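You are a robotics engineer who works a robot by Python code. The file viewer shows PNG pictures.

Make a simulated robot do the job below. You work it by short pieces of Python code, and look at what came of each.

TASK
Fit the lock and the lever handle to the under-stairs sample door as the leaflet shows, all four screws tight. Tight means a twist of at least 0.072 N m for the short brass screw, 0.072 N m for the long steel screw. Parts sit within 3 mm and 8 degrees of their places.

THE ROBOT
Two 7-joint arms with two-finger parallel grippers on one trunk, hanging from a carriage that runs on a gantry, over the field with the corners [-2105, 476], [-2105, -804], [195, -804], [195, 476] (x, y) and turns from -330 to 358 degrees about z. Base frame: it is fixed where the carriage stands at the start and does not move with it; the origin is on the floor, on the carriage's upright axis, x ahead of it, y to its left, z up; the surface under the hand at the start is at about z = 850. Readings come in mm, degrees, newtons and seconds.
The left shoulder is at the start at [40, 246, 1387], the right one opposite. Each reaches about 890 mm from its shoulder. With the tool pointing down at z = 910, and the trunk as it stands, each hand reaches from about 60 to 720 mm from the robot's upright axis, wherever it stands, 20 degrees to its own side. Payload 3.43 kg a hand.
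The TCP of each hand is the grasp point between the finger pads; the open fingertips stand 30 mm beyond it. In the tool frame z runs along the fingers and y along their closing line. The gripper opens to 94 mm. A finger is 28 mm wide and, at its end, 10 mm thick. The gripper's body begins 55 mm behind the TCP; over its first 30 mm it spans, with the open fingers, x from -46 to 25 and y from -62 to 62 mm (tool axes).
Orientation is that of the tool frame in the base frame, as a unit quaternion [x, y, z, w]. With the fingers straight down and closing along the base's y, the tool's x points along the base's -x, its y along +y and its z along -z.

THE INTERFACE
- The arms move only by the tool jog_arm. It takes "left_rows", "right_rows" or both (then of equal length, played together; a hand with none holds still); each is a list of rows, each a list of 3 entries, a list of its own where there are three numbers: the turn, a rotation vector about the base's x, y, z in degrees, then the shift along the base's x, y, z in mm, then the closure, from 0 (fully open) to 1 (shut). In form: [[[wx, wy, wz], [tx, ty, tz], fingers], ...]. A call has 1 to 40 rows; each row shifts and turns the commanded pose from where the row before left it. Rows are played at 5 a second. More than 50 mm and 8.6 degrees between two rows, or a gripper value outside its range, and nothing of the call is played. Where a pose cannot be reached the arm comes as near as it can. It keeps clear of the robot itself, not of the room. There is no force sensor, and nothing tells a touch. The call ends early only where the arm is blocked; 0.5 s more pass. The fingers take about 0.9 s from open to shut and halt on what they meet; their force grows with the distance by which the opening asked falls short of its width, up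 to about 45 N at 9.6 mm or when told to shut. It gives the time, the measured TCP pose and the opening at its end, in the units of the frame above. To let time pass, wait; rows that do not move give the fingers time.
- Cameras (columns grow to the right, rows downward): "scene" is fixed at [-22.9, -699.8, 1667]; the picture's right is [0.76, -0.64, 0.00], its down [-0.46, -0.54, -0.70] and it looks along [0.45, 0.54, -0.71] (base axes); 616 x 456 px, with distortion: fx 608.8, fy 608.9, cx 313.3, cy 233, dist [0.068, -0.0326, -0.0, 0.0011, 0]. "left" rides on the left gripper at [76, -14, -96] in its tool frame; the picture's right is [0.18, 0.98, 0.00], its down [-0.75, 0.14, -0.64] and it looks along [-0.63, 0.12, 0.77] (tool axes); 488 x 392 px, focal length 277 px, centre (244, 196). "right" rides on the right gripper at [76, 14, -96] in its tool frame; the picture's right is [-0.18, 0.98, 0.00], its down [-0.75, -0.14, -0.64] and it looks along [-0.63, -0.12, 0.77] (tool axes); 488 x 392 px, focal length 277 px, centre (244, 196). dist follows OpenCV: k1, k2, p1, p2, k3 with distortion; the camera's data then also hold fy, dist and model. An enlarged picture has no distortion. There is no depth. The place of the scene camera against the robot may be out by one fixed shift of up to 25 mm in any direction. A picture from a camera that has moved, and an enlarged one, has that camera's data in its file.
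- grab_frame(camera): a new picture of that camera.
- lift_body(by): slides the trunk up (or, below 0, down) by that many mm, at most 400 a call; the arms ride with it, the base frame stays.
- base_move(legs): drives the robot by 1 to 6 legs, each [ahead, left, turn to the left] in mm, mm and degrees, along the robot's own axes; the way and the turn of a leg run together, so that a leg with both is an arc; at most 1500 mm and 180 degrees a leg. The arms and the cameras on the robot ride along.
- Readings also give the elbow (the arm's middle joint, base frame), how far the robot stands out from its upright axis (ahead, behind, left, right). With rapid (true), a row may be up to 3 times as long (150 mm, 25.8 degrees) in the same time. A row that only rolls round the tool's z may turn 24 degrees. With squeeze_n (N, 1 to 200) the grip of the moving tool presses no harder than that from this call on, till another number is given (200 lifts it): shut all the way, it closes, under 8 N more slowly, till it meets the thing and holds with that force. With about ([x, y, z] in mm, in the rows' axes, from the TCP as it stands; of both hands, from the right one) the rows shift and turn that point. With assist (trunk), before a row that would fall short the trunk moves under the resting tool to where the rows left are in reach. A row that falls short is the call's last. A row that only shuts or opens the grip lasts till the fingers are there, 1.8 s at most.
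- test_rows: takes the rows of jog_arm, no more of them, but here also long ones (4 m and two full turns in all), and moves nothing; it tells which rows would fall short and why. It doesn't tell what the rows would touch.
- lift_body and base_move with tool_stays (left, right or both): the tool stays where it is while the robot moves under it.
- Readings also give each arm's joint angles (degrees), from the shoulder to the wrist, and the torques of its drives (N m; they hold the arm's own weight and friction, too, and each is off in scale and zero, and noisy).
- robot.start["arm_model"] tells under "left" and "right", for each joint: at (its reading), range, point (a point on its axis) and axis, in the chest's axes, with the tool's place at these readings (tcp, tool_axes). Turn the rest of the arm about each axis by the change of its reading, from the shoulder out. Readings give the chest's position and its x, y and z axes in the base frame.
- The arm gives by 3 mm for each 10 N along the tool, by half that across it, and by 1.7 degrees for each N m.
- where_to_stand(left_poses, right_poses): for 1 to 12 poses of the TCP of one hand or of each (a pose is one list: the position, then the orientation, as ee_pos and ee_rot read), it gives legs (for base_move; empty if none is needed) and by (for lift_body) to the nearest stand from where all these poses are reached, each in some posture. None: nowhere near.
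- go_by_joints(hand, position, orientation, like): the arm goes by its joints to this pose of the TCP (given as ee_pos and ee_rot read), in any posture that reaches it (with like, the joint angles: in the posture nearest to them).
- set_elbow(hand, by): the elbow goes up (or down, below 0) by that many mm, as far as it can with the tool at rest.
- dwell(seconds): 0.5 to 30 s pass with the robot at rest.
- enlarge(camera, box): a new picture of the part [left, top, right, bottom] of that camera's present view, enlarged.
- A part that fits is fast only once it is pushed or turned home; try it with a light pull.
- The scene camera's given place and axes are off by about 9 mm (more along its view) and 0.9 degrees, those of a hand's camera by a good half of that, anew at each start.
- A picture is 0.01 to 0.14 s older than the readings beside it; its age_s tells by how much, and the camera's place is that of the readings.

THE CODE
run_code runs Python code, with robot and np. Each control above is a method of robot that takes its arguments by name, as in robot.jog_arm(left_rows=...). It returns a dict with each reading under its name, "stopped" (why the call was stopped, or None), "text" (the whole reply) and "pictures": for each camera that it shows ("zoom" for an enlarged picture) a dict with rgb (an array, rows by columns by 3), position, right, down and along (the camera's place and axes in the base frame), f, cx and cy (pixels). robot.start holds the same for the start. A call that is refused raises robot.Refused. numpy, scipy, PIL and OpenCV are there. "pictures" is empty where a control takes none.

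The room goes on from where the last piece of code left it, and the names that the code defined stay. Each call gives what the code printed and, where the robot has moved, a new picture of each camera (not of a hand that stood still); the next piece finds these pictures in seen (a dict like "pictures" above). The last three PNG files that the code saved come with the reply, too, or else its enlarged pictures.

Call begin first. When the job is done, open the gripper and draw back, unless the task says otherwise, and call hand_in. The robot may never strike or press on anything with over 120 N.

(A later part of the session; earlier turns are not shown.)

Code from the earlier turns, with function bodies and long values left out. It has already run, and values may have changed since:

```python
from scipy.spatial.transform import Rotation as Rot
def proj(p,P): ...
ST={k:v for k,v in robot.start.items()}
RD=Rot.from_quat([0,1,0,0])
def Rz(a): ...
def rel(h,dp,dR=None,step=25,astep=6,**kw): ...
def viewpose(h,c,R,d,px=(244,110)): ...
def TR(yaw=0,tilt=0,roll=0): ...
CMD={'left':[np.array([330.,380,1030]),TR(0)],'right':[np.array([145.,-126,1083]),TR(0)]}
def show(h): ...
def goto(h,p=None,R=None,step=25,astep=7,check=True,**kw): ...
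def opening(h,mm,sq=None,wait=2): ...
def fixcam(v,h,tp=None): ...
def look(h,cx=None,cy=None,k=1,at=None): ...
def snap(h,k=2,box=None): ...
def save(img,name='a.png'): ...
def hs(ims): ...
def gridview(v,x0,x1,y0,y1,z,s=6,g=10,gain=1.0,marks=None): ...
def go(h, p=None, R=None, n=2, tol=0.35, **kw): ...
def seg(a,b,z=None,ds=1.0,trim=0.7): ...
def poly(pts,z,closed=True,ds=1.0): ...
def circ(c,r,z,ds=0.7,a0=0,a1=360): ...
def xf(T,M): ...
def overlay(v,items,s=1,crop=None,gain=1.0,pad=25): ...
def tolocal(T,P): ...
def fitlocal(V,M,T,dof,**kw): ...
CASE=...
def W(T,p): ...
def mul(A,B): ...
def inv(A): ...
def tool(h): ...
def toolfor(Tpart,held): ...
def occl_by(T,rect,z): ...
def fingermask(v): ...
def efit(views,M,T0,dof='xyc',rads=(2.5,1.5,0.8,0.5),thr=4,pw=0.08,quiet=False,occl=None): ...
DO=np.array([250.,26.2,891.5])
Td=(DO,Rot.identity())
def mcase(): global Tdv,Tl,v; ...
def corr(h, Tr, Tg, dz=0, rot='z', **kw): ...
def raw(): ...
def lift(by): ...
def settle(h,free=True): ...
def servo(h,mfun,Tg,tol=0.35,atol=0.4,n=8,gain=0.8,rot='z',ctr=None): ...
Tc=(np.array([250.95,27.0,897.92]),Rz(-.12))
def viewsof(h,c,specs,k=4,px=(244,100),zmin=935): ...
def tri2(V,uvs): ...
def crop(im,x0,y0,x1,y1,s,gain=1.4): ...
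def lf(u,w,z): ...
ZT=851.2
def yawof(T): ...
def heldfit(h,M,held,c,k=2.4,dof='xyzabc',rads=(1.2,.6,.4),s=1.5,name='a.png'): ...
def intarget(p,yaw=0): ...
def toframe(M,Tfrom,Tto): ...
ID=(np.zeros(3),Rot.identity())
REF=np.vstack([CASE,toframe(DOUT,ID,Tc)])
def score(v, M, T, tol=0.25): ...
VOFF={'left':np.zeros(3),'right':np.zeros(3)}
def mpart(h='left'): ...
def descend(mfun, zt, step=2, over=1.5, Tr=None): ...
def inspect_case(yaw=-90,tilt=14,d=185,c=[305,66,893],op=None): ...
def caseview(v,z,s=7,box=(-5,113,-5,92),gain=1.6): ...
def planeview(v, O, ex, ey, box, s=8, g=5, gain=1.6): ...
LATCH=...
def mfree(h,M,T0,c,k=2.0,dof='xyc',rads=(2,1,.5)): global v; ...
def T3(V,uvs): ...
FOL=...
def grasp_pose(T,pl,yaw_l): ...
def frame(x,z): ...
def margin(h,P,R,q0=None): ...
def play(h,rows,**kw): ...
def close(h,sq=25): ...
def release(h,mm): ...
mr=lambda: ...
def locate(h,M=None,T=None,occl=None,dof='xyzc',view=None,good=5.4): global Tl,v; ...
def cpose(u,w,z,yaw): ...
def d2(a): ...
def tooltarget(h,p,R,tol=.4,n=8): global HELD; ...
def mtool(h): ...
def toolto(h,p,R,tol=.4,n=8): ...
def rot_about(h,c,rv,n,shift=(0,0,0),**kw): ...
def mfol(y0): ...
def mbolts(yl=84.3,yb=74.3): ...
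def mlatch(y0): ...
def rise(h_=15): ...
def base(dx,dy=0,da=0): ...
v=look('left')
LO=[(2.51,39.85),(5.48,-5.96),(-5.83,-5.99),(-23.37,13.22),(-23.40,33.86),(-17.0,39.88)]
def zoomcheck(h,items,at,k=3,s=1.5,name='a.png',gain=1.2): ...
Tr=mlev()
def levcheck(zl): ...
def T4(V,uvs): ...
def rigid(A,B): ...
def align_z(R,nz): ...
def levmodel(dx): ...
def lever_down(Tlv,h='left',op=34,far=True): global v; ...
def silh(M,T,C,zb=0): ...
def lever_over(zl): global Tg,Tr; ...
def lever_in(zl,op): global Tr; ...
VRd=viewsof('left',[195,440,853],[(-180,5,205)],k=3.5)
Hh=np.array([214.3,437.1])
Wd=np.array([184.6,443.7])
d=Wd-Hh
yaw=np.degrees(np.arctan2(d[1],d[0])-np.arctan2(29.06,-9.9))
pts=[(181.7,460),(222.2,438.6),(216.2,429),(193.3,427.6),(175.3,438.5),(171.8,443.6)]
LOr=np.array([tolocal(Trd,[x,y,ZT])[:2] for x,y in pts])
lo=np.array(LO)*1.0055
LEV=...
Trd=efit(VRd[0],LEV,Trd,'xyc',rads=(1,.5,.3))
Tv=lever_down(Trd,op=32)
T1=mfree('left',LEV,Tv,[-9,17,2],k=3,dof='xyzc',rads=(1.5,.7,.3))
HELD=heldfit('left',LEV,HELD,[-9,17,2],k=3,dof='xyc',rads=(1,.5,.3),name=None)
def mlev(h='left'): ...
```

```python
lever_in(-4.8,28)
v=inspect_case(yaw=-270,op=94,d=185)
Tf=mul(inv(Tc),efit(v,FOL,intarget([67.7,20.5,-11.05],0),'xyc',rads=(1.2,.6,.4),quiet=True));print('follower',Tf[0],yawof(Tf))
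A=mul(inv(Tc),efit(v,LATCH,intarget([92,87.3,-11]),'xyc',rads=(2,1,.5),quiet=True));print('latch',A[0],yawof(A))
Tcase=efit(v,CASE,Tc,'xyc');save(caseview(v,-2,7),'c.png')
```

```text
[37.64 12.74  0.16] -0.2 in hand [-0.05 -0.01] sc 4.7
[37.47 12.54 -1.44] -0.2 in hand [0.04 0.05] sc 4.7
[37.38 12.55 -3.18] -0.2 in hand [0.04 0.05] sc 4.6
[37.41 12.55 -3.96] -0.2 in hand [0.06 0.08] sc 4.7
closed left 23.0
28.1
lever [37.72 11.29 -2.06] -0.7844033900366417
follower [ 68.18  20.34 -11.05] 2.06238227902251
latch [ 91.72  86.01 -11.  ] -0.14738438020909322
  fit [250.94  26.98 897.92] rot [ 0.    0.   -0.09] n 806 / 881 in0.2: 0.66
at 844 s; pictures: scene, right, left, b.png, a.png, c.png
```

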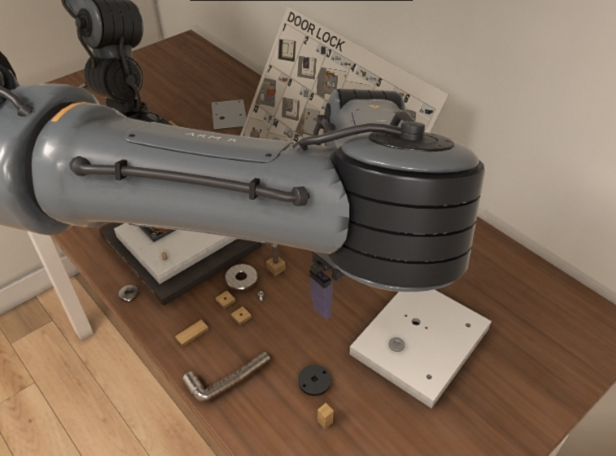

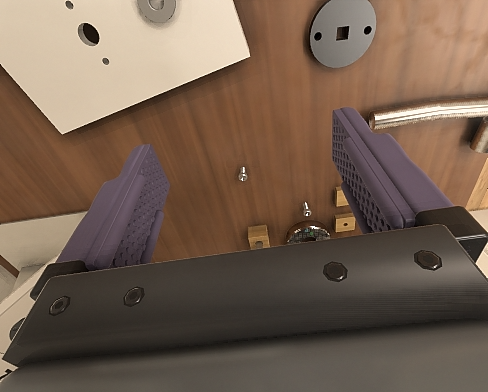

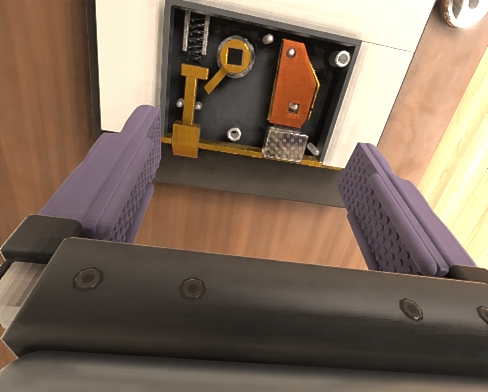

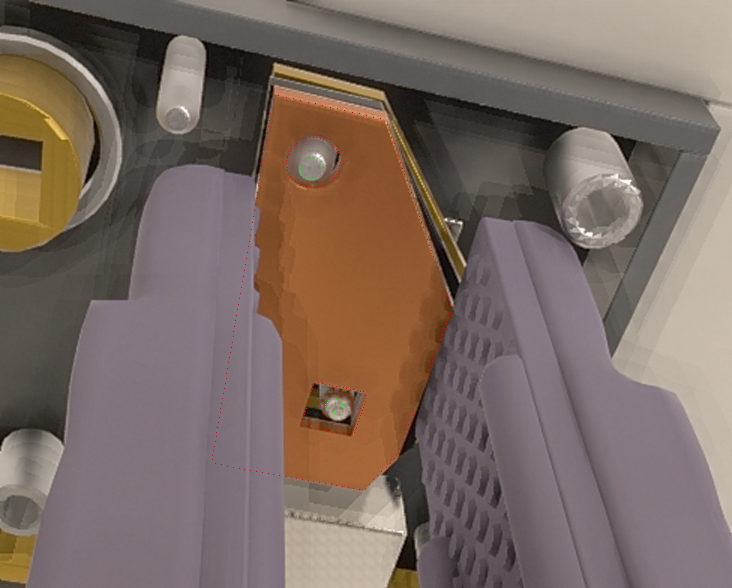

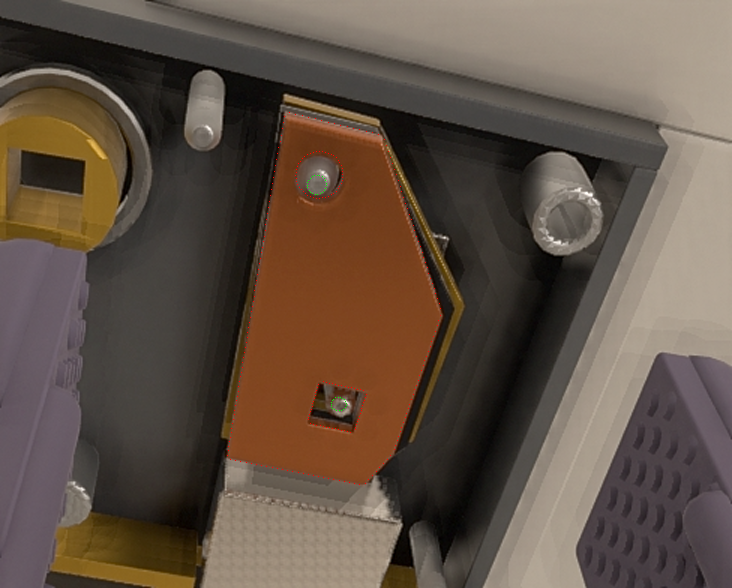

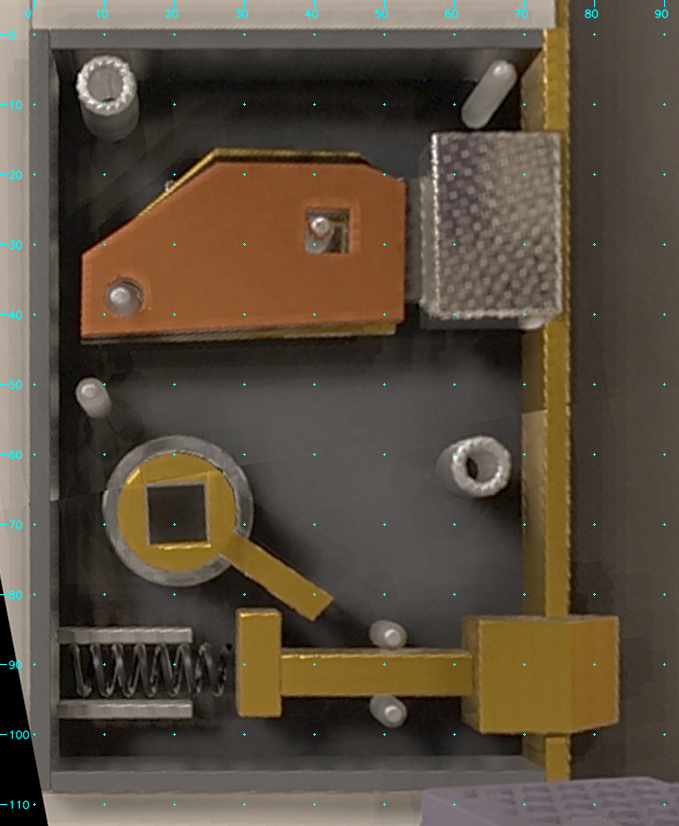

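```python
goto('left',[350,250,1030],TR(-200));lift(1320-ST['chest position'][2]);print(ST['chest position'])
goto('left',[450,350,1000],TR(-120))
VCv=viewsof('left',[605,325,853],[(-90,8,230),(-45,0,230),(-150,5,230)],k=2.2)
save(hs([v['rgb'] for v in VCv]),'a.png');save(gridview(VCv[0],530,690,250,400,852.8,4,10,1.1),'b.png')
```

```text
[-10.2, 0.2, 1323.1]
at 859 s; pictures: scene, right, left, a.png, b.png
```

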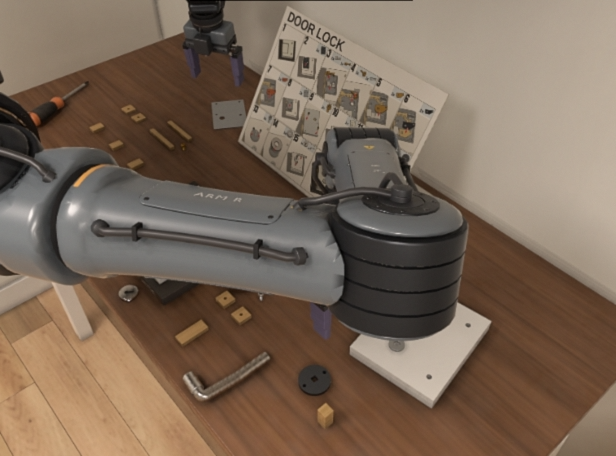

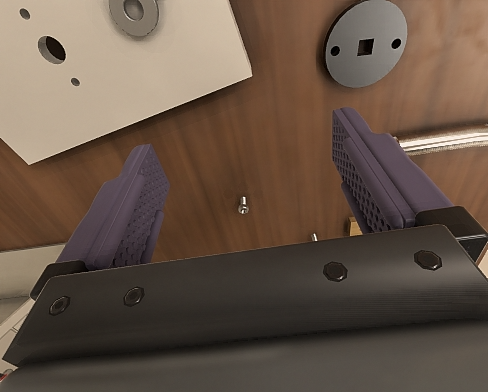

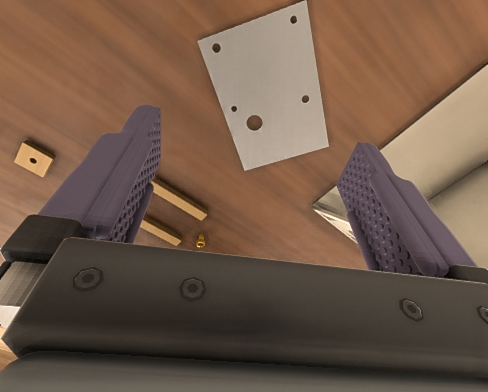

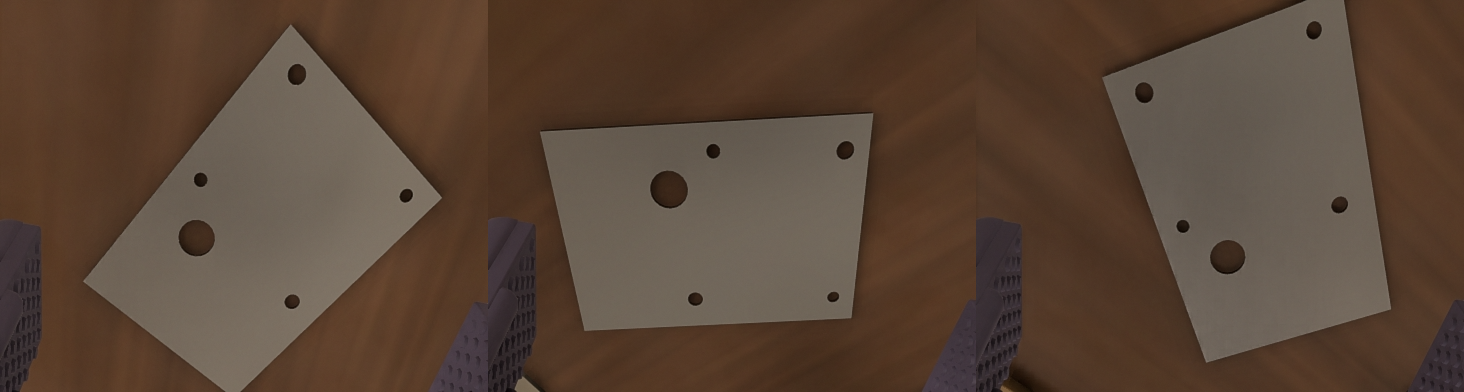

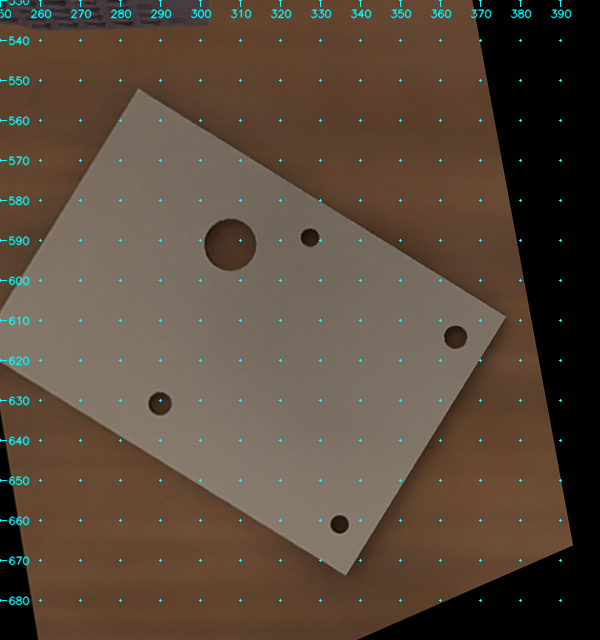

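```python
CH={'b1':(7.8,10.4,2.85),'b2':(61.95,63.55,2.85),'pA':(7.8,65.35,2.3),'pB':(51.9,8.4,2.3),'hub':(67.8,20.45,6.5)}
def covmodel(th=1.5):
    return np.vstack([poly([(-.1,-.45),(-.1,75.4),(107.9,75.4),(107.9,-.45)],th)]+[circ((x,y),r,th,.4) for x,y,r in CH.values()])
COV=covmodel()
Tcv=(np.array([609.5,376.0,ZT]),Rz(-121.85))
Tcv=efit(VCv[0],COV,Tcv,'xyc',rads=(1.5,.8,.4))
for k,(x,y,r) in CH.items(): print(k,fitlocal(VCv[0],circ((x,y),r,1.5,.3),Tcv,'xy',rads=(.8,.4)))
base(30)
CG=(np.array([54,37.5,30.]),TR(0))
def plate_down(h,M,T,G,op,c,k=2,far=True,dz=8):
    global v
    opening(h,op);p,R=mul(T,G)
    if far: goto(h,p+[0,0,50],R)
    go(h,p+[0,0,dz],R);settle(h);Tv=T
    def fit(dof,rads):
        global v
        v=snap(h) if k==2 else look(h,k=k,at=W(Tv,c));return efit(v,M,Tv,dof,rads=rads,quiet=True)
    for i in range(3):
        Tv=fit('xyc',(2,1,.4));d=mul(Tv,G)[0]-CMD[h][0];print('off',d,'yaw',yawof(Tv))
        if np.abs(d[:2]).max()<.7: break
        goto(h,CMD[h][0]+[d[0],d[1],0],mul(Tv,G)[1]);settle(h)
    def hz():
        nonlocal Tv
        Tv=fit('xyzc',(1.5,.7,.3));return mul(inv(Tv),v['tool'])[0]
    z0=hz()[2];lift(-(dz-3));z0=hz()[2];lag=0
    for i in range(8):
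        lift(-.8);L=hz();lag=max(0,lag+.8-(z0-L[2])-.1);z0=L[2];print('tool on part',L,'cmd z %.1f'%CMD[h][0][2],'lag %.1f'%lag)
        if lag>1.0: break
    lift(0.7);print(hz());return Tv
Tv=plate_down('left',COV,Tcv,CG,85,[54,37,1]);save(overlay(v,[(COV,Tv)])[:540]);show('left')
```

```text
fit [609.58 376.03 851.2 ] rot [   0.      0.   -121.77] n 616 / 628 in0.2: 0.95
b1 [0.   0.01 0.  ]
b2 [-0.06 -0.02  0.  ]
pA [-0.04  0.15  0.  ]
pB [-0.02  0.03  0.  ]
hub [0.08 0.   0.  ]
chest [19.8, -0.1, 1311.1] [16.8, 3.1, 0.1]
off [-0.54  0.26 -8.  ] yaw -121.98870748390567
tool on part [54.24 38.13 31.5 ] cmd z 883.4 lag 0.0
tool on part [53.97 38.34 30.8 ] cmd z 882.6 lag 0.0
tool on part [53.9  38.45 29.99] cmd z 881.8 lag 0.0
tool on part [54.02 38.39 28.84] cmd z 881.0 lag 0.0
tool on part [53.96 38.48 28.91] cmd z 880.2 lag 0.8
tool on part [53.81 38.55 28.43] cmd z 879.4 lag 1.0
tool on part [53.77 38.81 28.43] cmd z 878.6 lag 1.7
[53.72 38.94 28.44]
left cmd [613.02 310.38 879.3 ] err [ 1.18  0.32  0.6  -0.   -0.    0.34] open 83.8 q [  87   29 -121   60  -60   13    4]
at 873 s; pictures: scene, right, left, a.png
```

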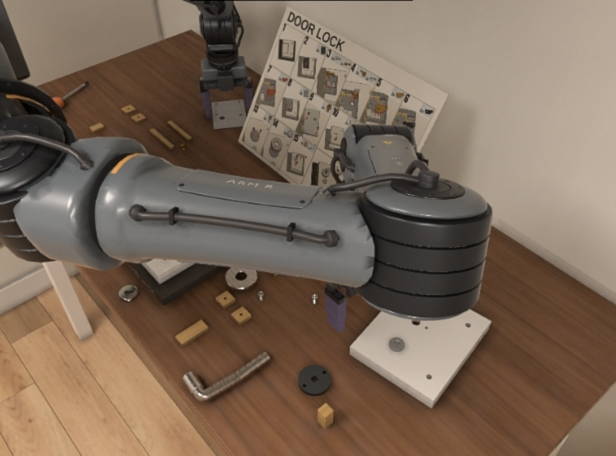

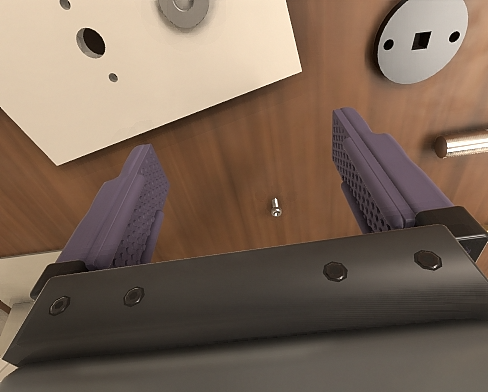

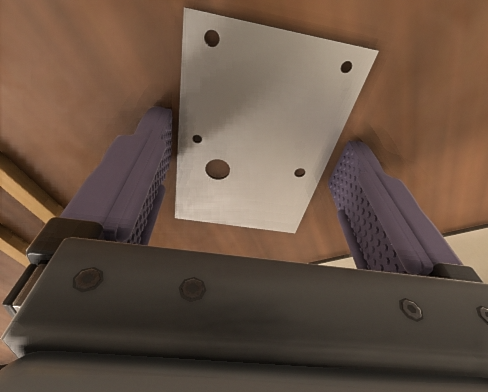

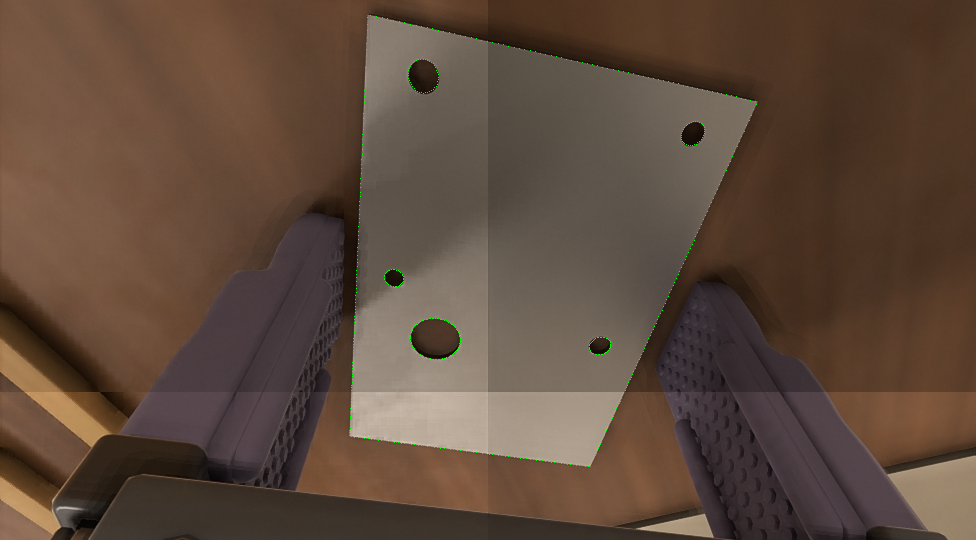

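```python
lift(0.4);close('left',25)
def heldfit2(h,M,held,dof='xyzabc',rads=(1.5,.7,.3),name='a.png'):
    global v
    v=snap(h);T=efit(v,M,mul(v['tool'],held),dof,rads=rads,quiet=True);hd=mul(inv(v['tool']),T)
    print('held',hd[0],(RD*hd[1]).as_euler('xyz',degrees=True),'open',ST[h+'_opening'])
    if name: save(overlay(v,[(M,T)])[:540],name)
    return hd
HELD=heldfit2('left',COV,inv((np.array([54,37.5,28.6]),TR(0))),name=None)
rise(12);settle('left');HELD=heldfit2('left',COV,HELD,name=None)
for i in range(4): rel('left',[0,0,3]);rel('left',[0,0,-3])
HELD=heldfit2('left',COV,HELD)
```

```text
closed left 75.5
held [ 53.44 -37.58  28.35] [ 0.05  0.08 -0.16] open 75.5
held [ 53.56 -37.59  28.11] [-0.01  0.12 -0.18] open 75.5
held [ 53.56 -37.59  28.1 ] [-0.03  0.11 -0.18] open 75.5
at 883 s; pictures: scene, right, left, a.png
```

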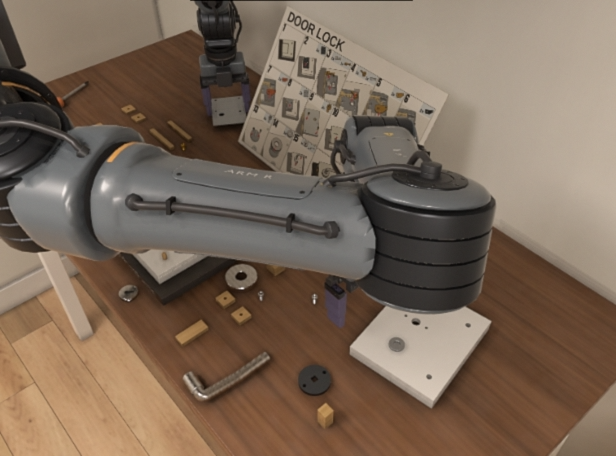

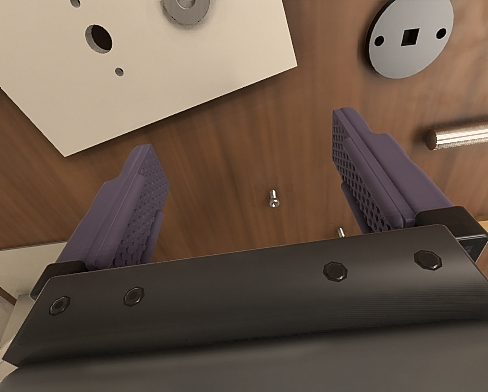

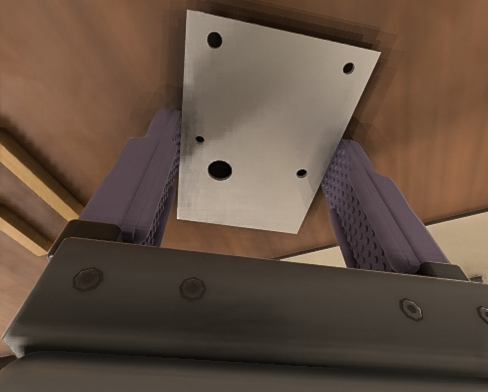

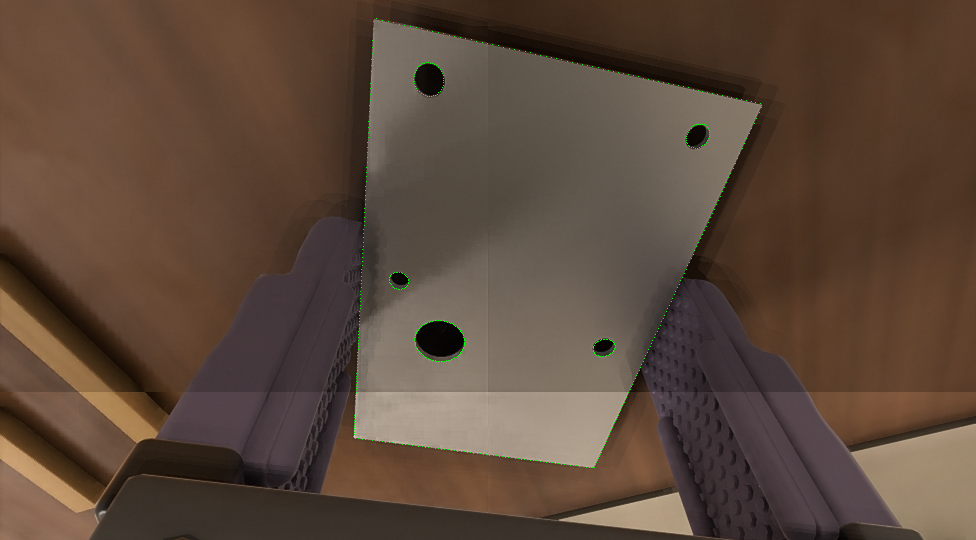

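```python
COV=covmodel(2.0);COV[:,:2]=(COV[:,:2]-[53.9,37.5])*1.004+[53.9,37.5]
HELD=heldfit2('left',COV,(HELD[0]+[0,0,1],HELD[1]),name=None)
Tg=intarget([0.05,-0.05,0]);p,R=toolfor(Tg,HELD)
goto('left',CMD['left'][0]+[0,0,25],step=8);goto('left',[500,340,950],step=12);goto('left',[400,280,965],TR(-60),step=12,astep=5);goto('left',p+[0,0,40],R,step=12,astep=5);go('left',p+[0,0,13],R,step=8);settle('left');show('left')
VOFF['left']*=0
def mcov():
    oc=occl_by(mul(tool('left'),HELD),(-3,111,-3,79),[0,2]);tp=locate('left',occl=oc,good=4);Tr=mul(tp,HELD);L=mul(inv(Tc),Tr);T=efit(v,COV,Tr,'xyzabc',rads=(.8,.4),quiet=True)
    print(L[0],L[1].as_euler('xyz',degrees=True),'in hand',(T[0]-Tr[0]),'vis-cmd',VOFF['left']);return Tr
PINC=np.vstack([circ((8,65.3),1.0,4.2,.3),circ((51.7,8.1),1.0,4.2,.3)])
Tr=servo('left',mcov,Tg,atol=.45,gain=.6,tol=.5,ctr=[30,37,0])
save(overlay(v,[(REF,Tc),(COV,Tr),(PINC,Tc)])[:540])
```

```text
held [ 53.28 -37.51  29.07] [-0.03  0.12 -0.18] open 75.5
Traceback (most recent call last):
  File "code111", line 4, in <module>
    goto('left',CMD['left'][0]+[0,0,25],step=8);goto('left',[500,340,950],step=12);goto('left',[400,280,965],TR(-60),step=12,astep=5);goto('left',p+[0,0,40],R,step=12,astep=5);go('left',p+[0,0,13],R,step=8);settle('left');show('left')
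                                                                                                                                      ~~~~^^^^^^^^^^^^^^^^^^^^^^^^^^^^^^^^^^^^^
  File "code21", line 29, in goto
    if 'every row' not in tx: raise RuntimeError('not moved: '+tx)
                              ^^^^^^^^^^^^^^^^^^^^^^^^^^^^^^^^^^^^
RuntimeError: not moved: left hand would fall short: row 5, 6 (row 5: joint 5, 7 at its end (1 is at the shoulder); short by 19.0 mm and 5.0 degrees; another posture of the arm reaches the last pose; with assist the robot looks for a place from which the rows are in reach)
at 889 s; pictures: scene, left, 2464_zoom.png, 2465_zoom.png, 2466_zoom.png
```

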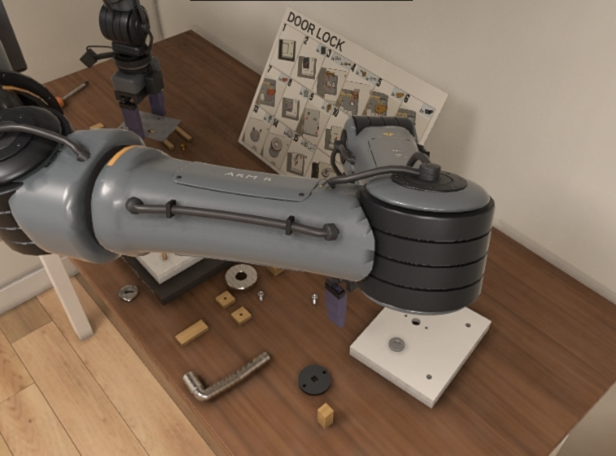

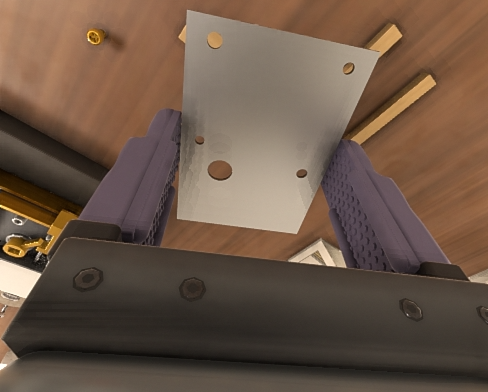

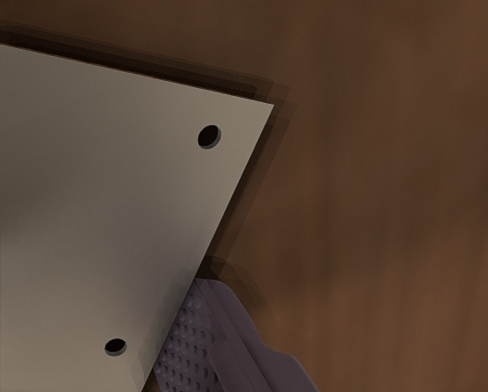

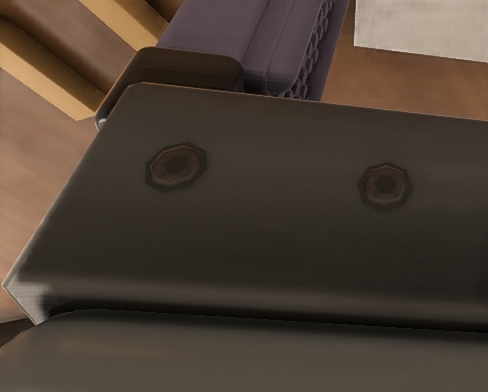

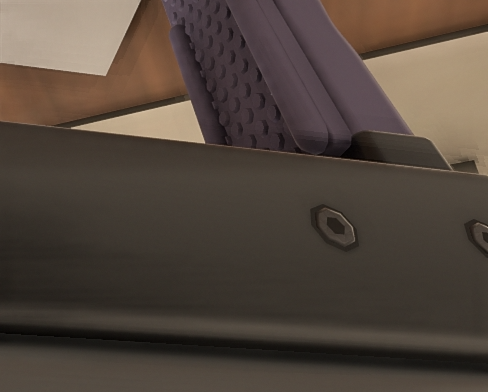

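```python
base(-150);show('left');lift(1350-ST['chest position'][2])
goto('left',[320,250,975],TR(-40),step=12,astep=5);goto('left',p+[0,0,40],R,step=12,astep=5);go('left',p+[0,0,13],R,step=8);settle('left');show('left')
VOFF['left']*=0
def mcov():
    oc=occl_by(mul(tool('left'),HELD),(-3,111,-3,79),[0,2]);tp=locate('left',occl=oc,good=4);Tr=mul(tp,HELD);L=mul(inv(Tc),Tr);T=efit(v,COV,Tr,'xyzabc',rads=(.8,.4),quiet=True)
    print(L[0],L[1].as_euler('xyz',degrees=True),'in hand',(T[0]-Tr[0]),'vis-cmd',VOFF['left']);return Tr
PINC=np.vstack([circ((8,65.3),1.0,4.2,.3),circ((51.7,8.1),1.0,4.2,.3)])
Tr=servo('left',mcov,Tg,atol=.45,gain=.6,tol=.5,ctr=[30,37,0])
save(overlay(v,[(REF,Tc),(COV,Tr),(PINC,Tc)])[:540])
```

```text
chest [-130.9, -0.6, 1316.2] [-132.7, -0.5, 0.0]
left cmd [250.6 280.5 964.2] err [0. 0. 0. 0. 0. 0.] open 75.5 q [  92   57 -110  121  -74   -8   92]
left cmd [304.48  64.86 939.96] err [ 0.62  0.64 -0.16 -0.02  0.    0.04] open 75.5 q [  82   19 -105   95  -73   -9  166]
[-1.61 -0.06 14.52] [-0.01  0.    0.16] in hand [-0.23  0.08  0.31] vis-cmd [-2.06 -0.23  1.66]
[ 2.33 -1.27 11.87] [-0.01  0.    0.14] in hand [-0.24  0.07  0.24] vis-cmd [ 1.   -1.29 -0.97]
[-1.17 -0.03 13.49] [-0.02  0.03  0.07] in hand [-0.22  0.08  0.26] vis-cmd [-0.96 -1.22  0.05]
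[ 2.51 -1.24 10.48] [-0.02  0.02  0.03] in hand [-0.23  0.1   0.32] vis-cmd [ 1.43 -2.32 -2.82]
[-1.45  0.13 12.71] [-0.02  0.02  0.21] in hand [-0.21  0.09  0.24] vis-cmd [-0.4  -1.68 -0.53]
[-1.47  0.12 12.68] [-0.02  0.02  0.2 ] in hand [-0.21  0.09  0.23] vis-cmd [-1.39 -1.52 -0.57]
[ 1.64 -0.66 11.28] [-0.03  0.01  0.05] in hand [-0.22  0.09  0.28] vis-cmd [ 1.31 -2.44 -2.21]
[-1.72  1.46 13.1 ] [-0.03  0.01  0.08] in hand [-0.23  0.1   0.29] vis-cmd [-1.01 -0.39 -0.59]
servo not converged [ 1.82 -1.55] -0.08159471506015697
at 907 s; pictures: scene, right, left, a.png
```

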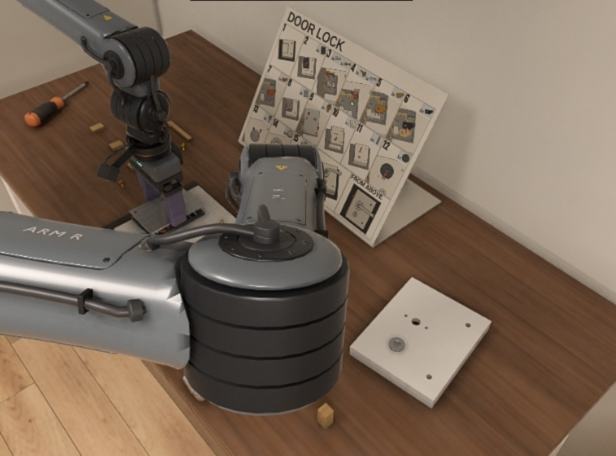

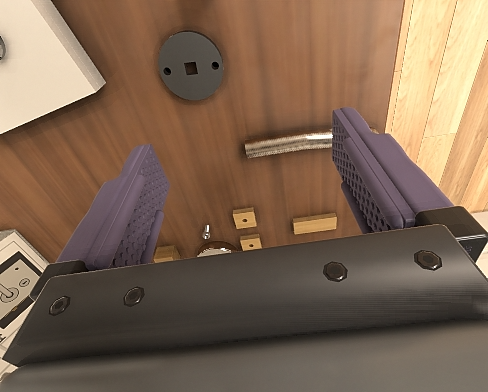

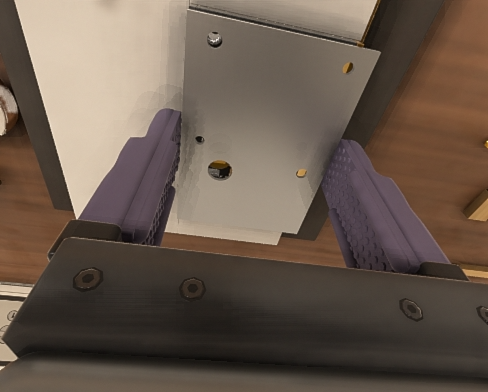

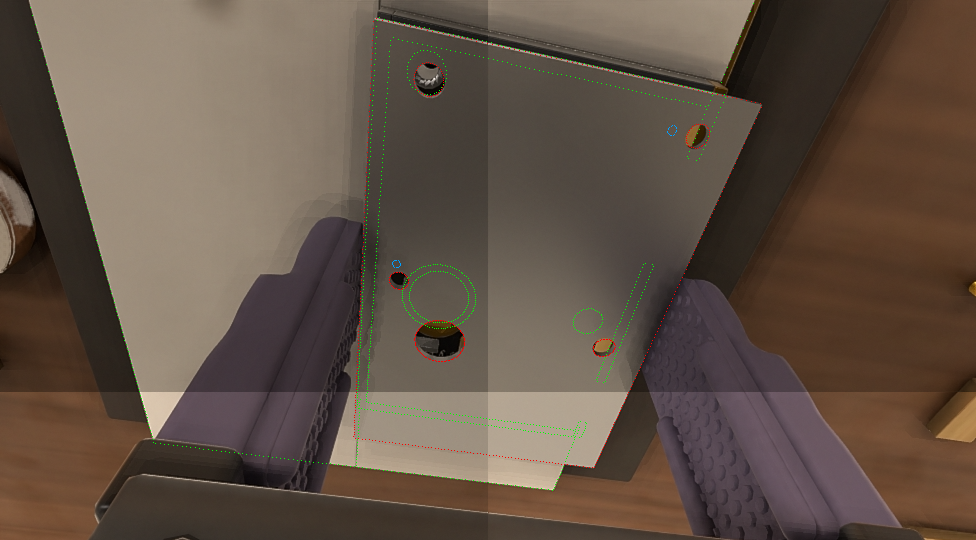

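```python
DOOR2=np.vstack([seg((215,-45.8),(394,-45.8),891.5),seg((395.3,-45),(395.3,103),891.5,.7),seg((215,103.05),(247,103.05),891.5,.4),seg((362,103.05),(395,103.05),891.5,.4),seg((215,26.2),(247,26.2),891.5,.4),seg((362,26.2),(395,26.2),891.5,.4),seg((214.4,-45),(214.4,103),891.5,.7)])
DOOR2L=DOOR2.copy();DOOR2L[:,:3]-=DO
def mcov():
    global v
    v=snap('left');T0=mul(v['tool'],HELD);oc=occl_by(T0,(-1.2,109.2,-1.5,76.6),[0,2])
    Tdv=efit(v,DOOR2L,Td,'xyzc',rads=(3,2,1,.5,.3),occl=oc,quiet=True,pw=.04)
    tp=mul(Td,mul(inv(Tdv),v['tool']));VOFF['left']=tp[0]-v['tool'][0];fixcam(v,'left',tp)
    Tr=mul(tp,HELD);L=mul(inv(Tc),Tr);T=efit(v,COV,Tr,'xyzabc',rads=(.8,.4),quiet=True)
    print(L[0],L[1].as_euler('xyz',degrees=True),'in hand',(T[0]-Tr[0]),'vis-cmd',VOFF['left']);return Tr
HELD=heldfit2('left',COV,HELD,name=None)
Tr=servo('left',mcov,Tg,atol=.45,gain=.6,tol=.5,ctr=[30,37,0])
lift(-(tolocal(Tc,Tr[0])[2]-6));Tr=servo('left',mcov,Tg,atol=.45,gain=.5,tol=.4,ctr=[30,37,0])
save(overlay(v,[(DOOR2L,Td),(COV,Tr),(PINC,Tc)])[:540])
```

```text
held [ 53.51 -37.4   28.8 ] [-0.57 -0.2  -0.24] open 75.5
[-1.91  1.57 13.33] [-0.56 -0.31 -0.01] in hand [-0.   -0.    0.01] vis-cmd [-0.97 -0.4  -0.62]
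[-0.38  0.23 12.92] [-0.57 -0.28 -0.01] in hand [-0.01 -0.01  0.07] vis-cmd [-1.4  -0.53 -1.15]
[ 0.28 -0.03  6.99] [-0.57 -0.28  0.02] in hand [ 0.04 -0.03 -0.07] vis-cmd [-0.75 -0.76 -0.16]
at 909 s; pictures: scene, right, left, a.png
```

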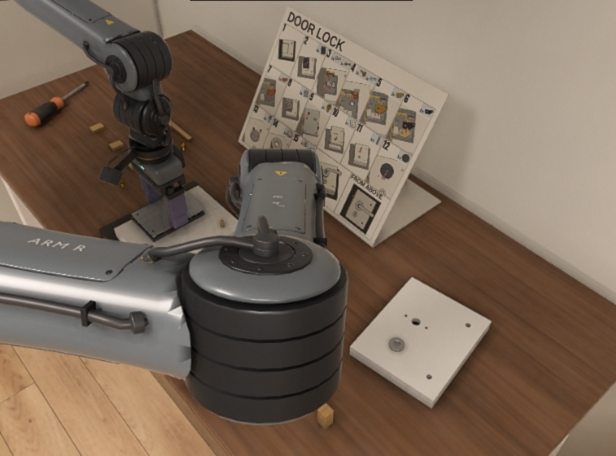

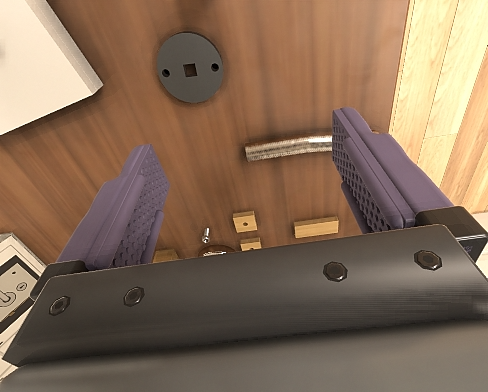

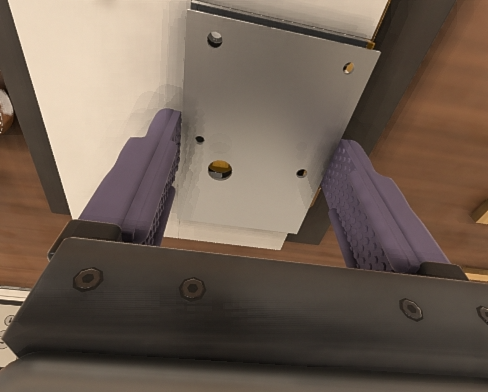

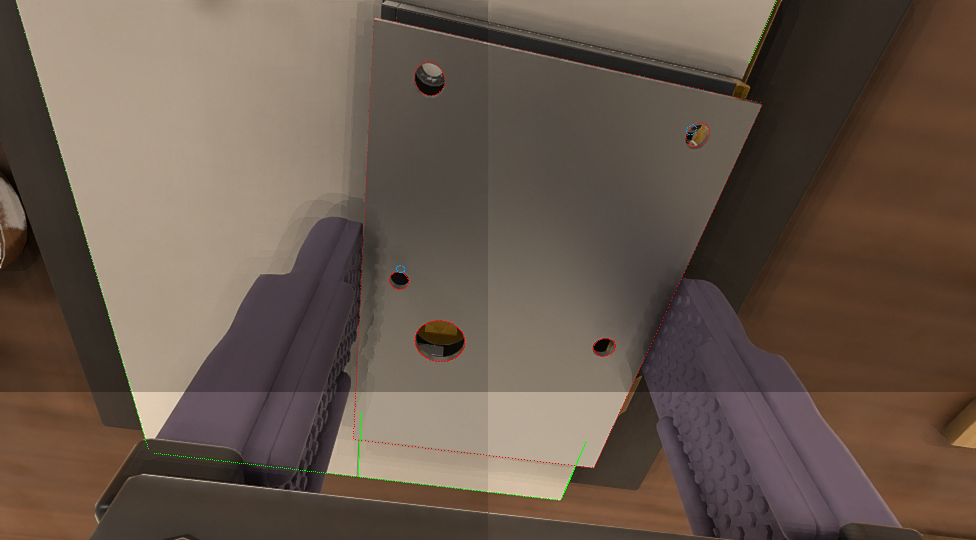

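```python
HELD=(np.array([53.35,-37.48,29.0]),RD*Rot.from_euler('xyz',[-.05,.05,-.2],degrees=True))
lift(-2.0);Tr=mcov()
def pinlook():
    ims=[]
    for c in [(8,65.3,4.2),(51.7,8.1,4.2)]:
        z=look('left',k=6,at=W(Tc,c));fixcam(z,'left',v['tool']);im=overlay(z,[(PINC,Tc),(COV,Tr)],2,gain=1.5);q=(proj(z,W(Tc,c))*2).astype(int);ims.append(im[q[1]-150:q[1]+150,q[0]-150:q[0]+150])
    save(hs(ims))
pinlook()
```

```text
[ 0.13 -0.06  4.98] [-0.05 -0.03 -0.  ] in hand [-0.12  0.03  0.39] vis-cmd [-1.02 -0.77  0.03]
at 909 s; pictures: scene, a.png
```

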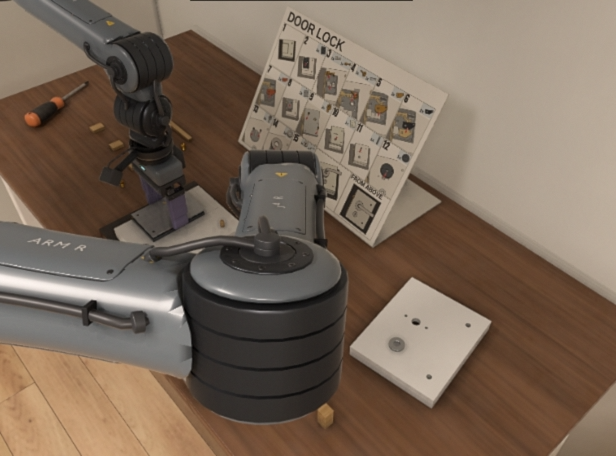

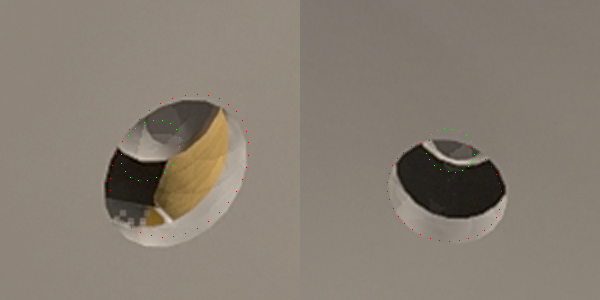

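```python
Tg=intarget([-0.5,0.25,0])
Tr=servo('left',mcov,Tg,atol=.45,gain=.6,tol=.35,ctr=[30,37,0])
lift(-1.3);Tr=mcov();lift(-1.2);Tr=mcov();pinlook()
```

```text
[ 0.14 -0.06  4.98] [-0.05 -0.03  0.01] in hand [-0.11  0.02  0.38] vis-cmd [-1.02 -0.77  0.02]
[ 0.14 -0.06  5.  ] [-0.05 -0.01  0.01] in hand [-0.12  0.03  0.4 ] vis-cmd [-0.83 -0.9  -0.07]
[-0.48 -0.51  4.24] [-0.05  0.01  0.03] in hand [-0.11  0.03  0.38] vis-cmd [-1.19 -1.17 -0.48]
[-0.68  0.64  4.  ] [-0.05 -0.01  0.05] in hand [-0.12  0.01  0.38] vis-cmd [-1.   -0.42 -0.75]
[-0.69  0.62  4.  ] [-0.05 -0.01  0.05] in hand [-0.12  0.01  0.38] vis-cmd [-1.14 -0.19 -0.76]
[-0.91 -0.51  4.1 ] [-0.02 -0.01  0.03] in hand [-0.11  0.01  0.39] vis-cmd [-1.64 -0.83 -0.37]
[-0.68  0.16  3.92] [-0.03  0.    0.02] in hand [-0.11  0.01  0.4 ] vis-cmd [-1.21 -0.64 -0.38]
[-0.75  0.35  2.4 ] [-0.03  0.    0.03] in hand [-0.09 -0.    0.37] vis-cmd [-1.29 -0.42 -0.61]
[-0.75  0.13  1.3 ] [-0.03  0.    0.04] in hand [-0.06 -0.03  0.19] vis-cmd [-1.3  -0.64 -0.51]
at 915 s; pictures: scene, left, a.png
```

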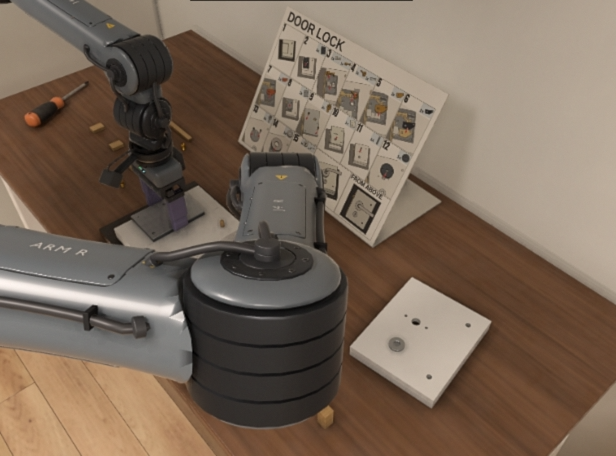

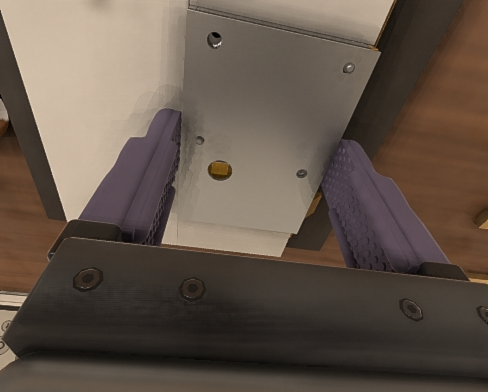

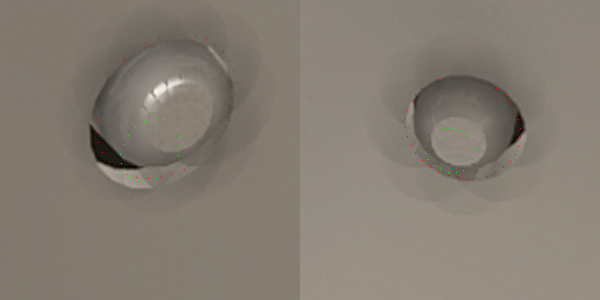

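```python
Tr=descend(mcov,Tc[0][2],step=1,Tr=Tr)
lift(1.2);close('left',4);release('left',84);rise(25)
VOFF['left']*=0
R=TR(-90,14);goto('left',viewpose('left',[305,66,898],R,185,(244,100)),R);opening('left',94);settle('left')
REF2=np.vstack([toframe(DOOR2,ID,Tc)])
def locd(h,occl=None):
    global v
    v=snap(h);Tdv=efit(v,DOOR2L,Td,'xyzc',rads=(3,2,1,.5,.3),occl=occl,quiet=True,pw=.04)
    tp=mul(Td,mul(inv(Tdv),v['tool']));VOFF[h]=tp[0]-v['tool'][0];fixcam(v,h,tp);return tp
locd('left');Tcov=efit(v,COV,intarget([-.5,.2,0]),'xyzc',rads=(1.2,.6,.3));print(mul(inv(Tc),Tcov)[0]);save(caseview(v,2,6,gain=1.3))
```

```text
[-0.87  0.43  0.62] [-0.03  0.    0.05] in hand [-0.04 -0.08  0.25] vis-cmd [-1.42 -0.33 -0.19]
[-0.74  0.25  0.61] [-0.03  0.    0.05] in hand [-0.03 -0.04  0.14] vis-cmd [-1.29 -0.51  0.8 ]
[-0.75  0.26  0.58] [-0.03  0.    0.03] in hand [-0.03 -0.04  0.1 ] vis-cmd [-1.29 -0.52  1.77]
stopped, lag 1.8 above target 0.58
closed left 75.9
  fit [250.46  27.42 898.02] rot [ 0.    0.   -0.23] n 492 / 628 in0.2: 0.88
[-0.49  0.42  0.1 ]
at 927 s; pictures: scene, right, left, a.png
```

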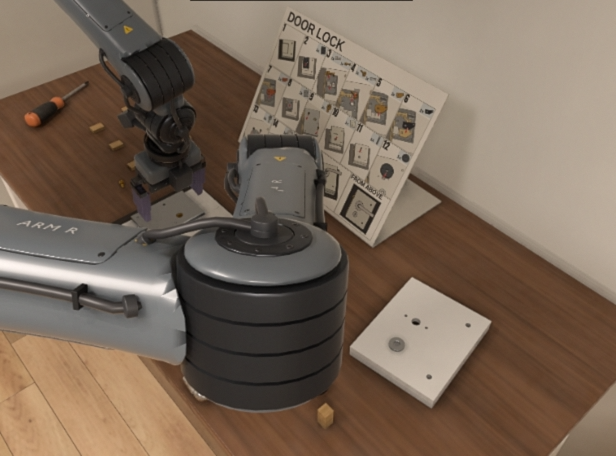

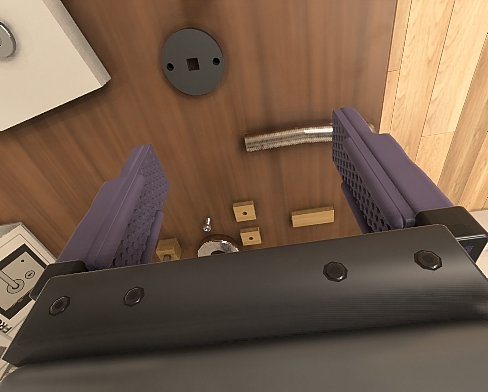

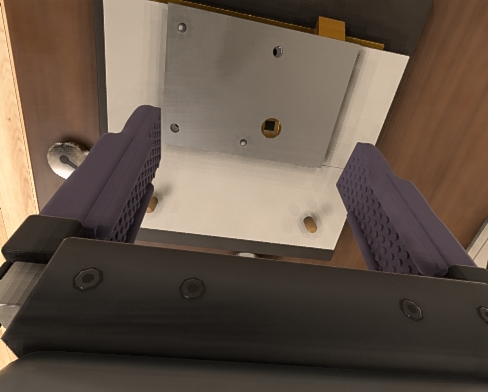

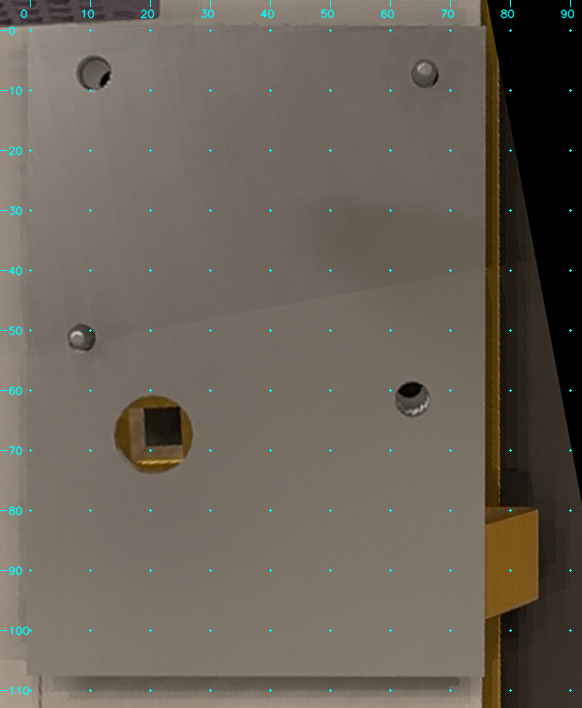

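```python
goto('left',[300,240,1000],TR(-90))
VSc=viewsof('left',[300.4,245,858],[(-90,20,200),(-60,-20,215)],k=6)
goto('left',[300,450,1020],TR(-90))
VDr=viewsof('left',[330,615,860],[(-90,15,300)],k=1.6,px=(244,70))
VDt=viewsof('left',[420,640,860],[(-90,10,210),(-10,-10,220)],k=6)
save(hs([v['rgb'] for v in VSc]),'a.png');save(gridview(VDr[0],220,450,560,690,862,3,10,1.2),'b.png');save(hs([v['rgb'] for v in VDt]),'c.png')
```

```text
at 944 s; pictures: scene, left, a.png, b.png, c.png
```

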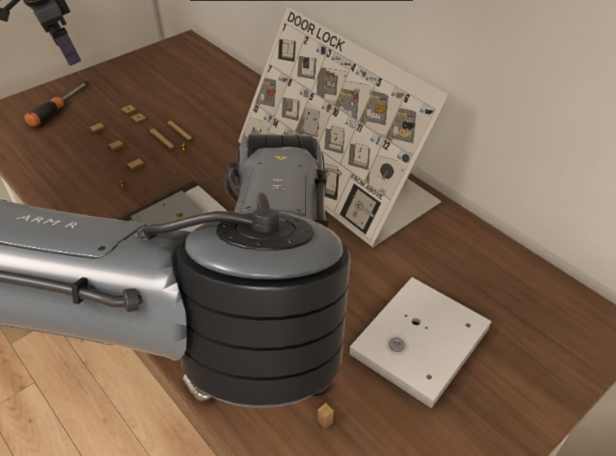

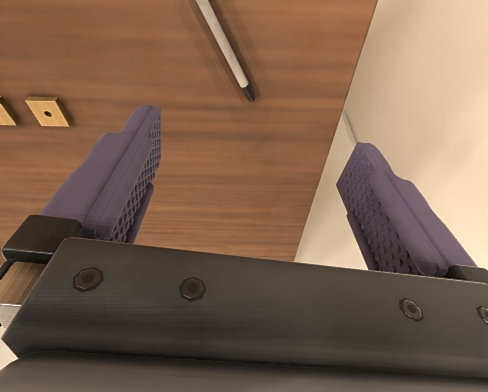

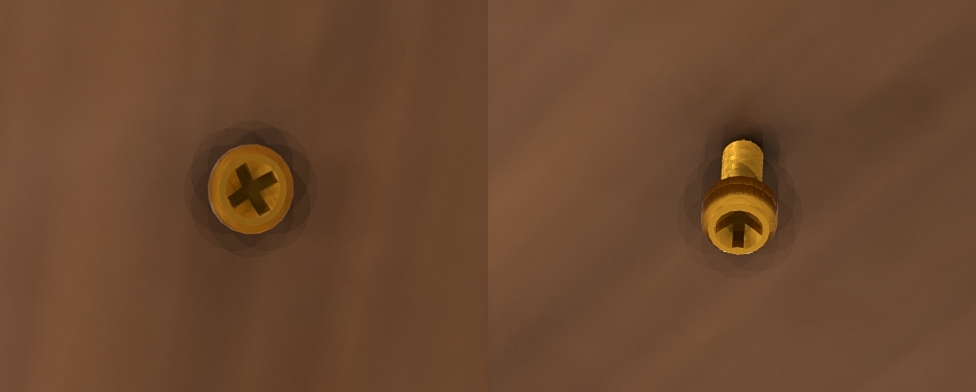

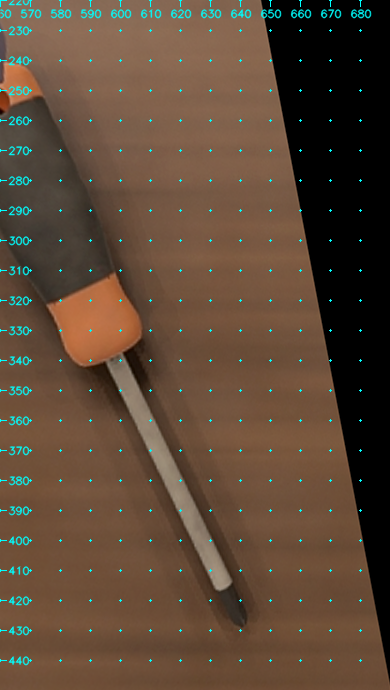

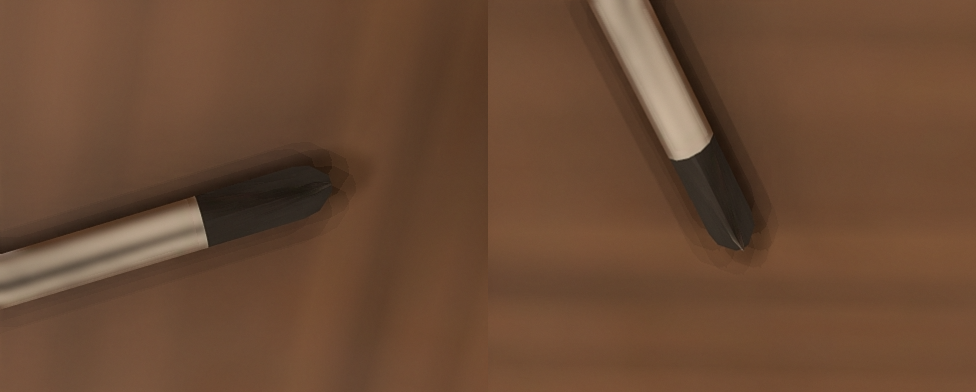

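```python
P=tri2(VSc,[(251.5,189.5),(738.5-488,232)]);print(P)
v1=VSc[1];d=P[:3]-v1['position'];d[2]=0;d/=np.linalg.norm(d);side=np.cross([0,0,1],d)
a=planeview(v1,np.array([P[0],P[1],ZT]),[0,0,-1],side,(-22,6,-10,10),20,2,1.3)
b=gridview(VSc[0],P[0]-8,P[0]+8,P[1]-8,P[1]+8,P[2],30,2,1.3);save(hs([a,b]));print(np.degrees(np.arctan2(np.linalg.norm((P[:3]-v1['position'])[:2]),v1['position'][2]-P[2])))
print('tip',tri2(VDt,[(333,184),(742-488,250)]),'shaft end',tri2(VDt,[(202,221),(692-488,149)]))
```

```text
[300.62 245.8  864.5    0.38]
40.989506600769204
tip [430.91 641.84 854.     0.24] shaft end [416.03 635.28 856.28   0.3 ]
at 944 s; pictures: a.png
```

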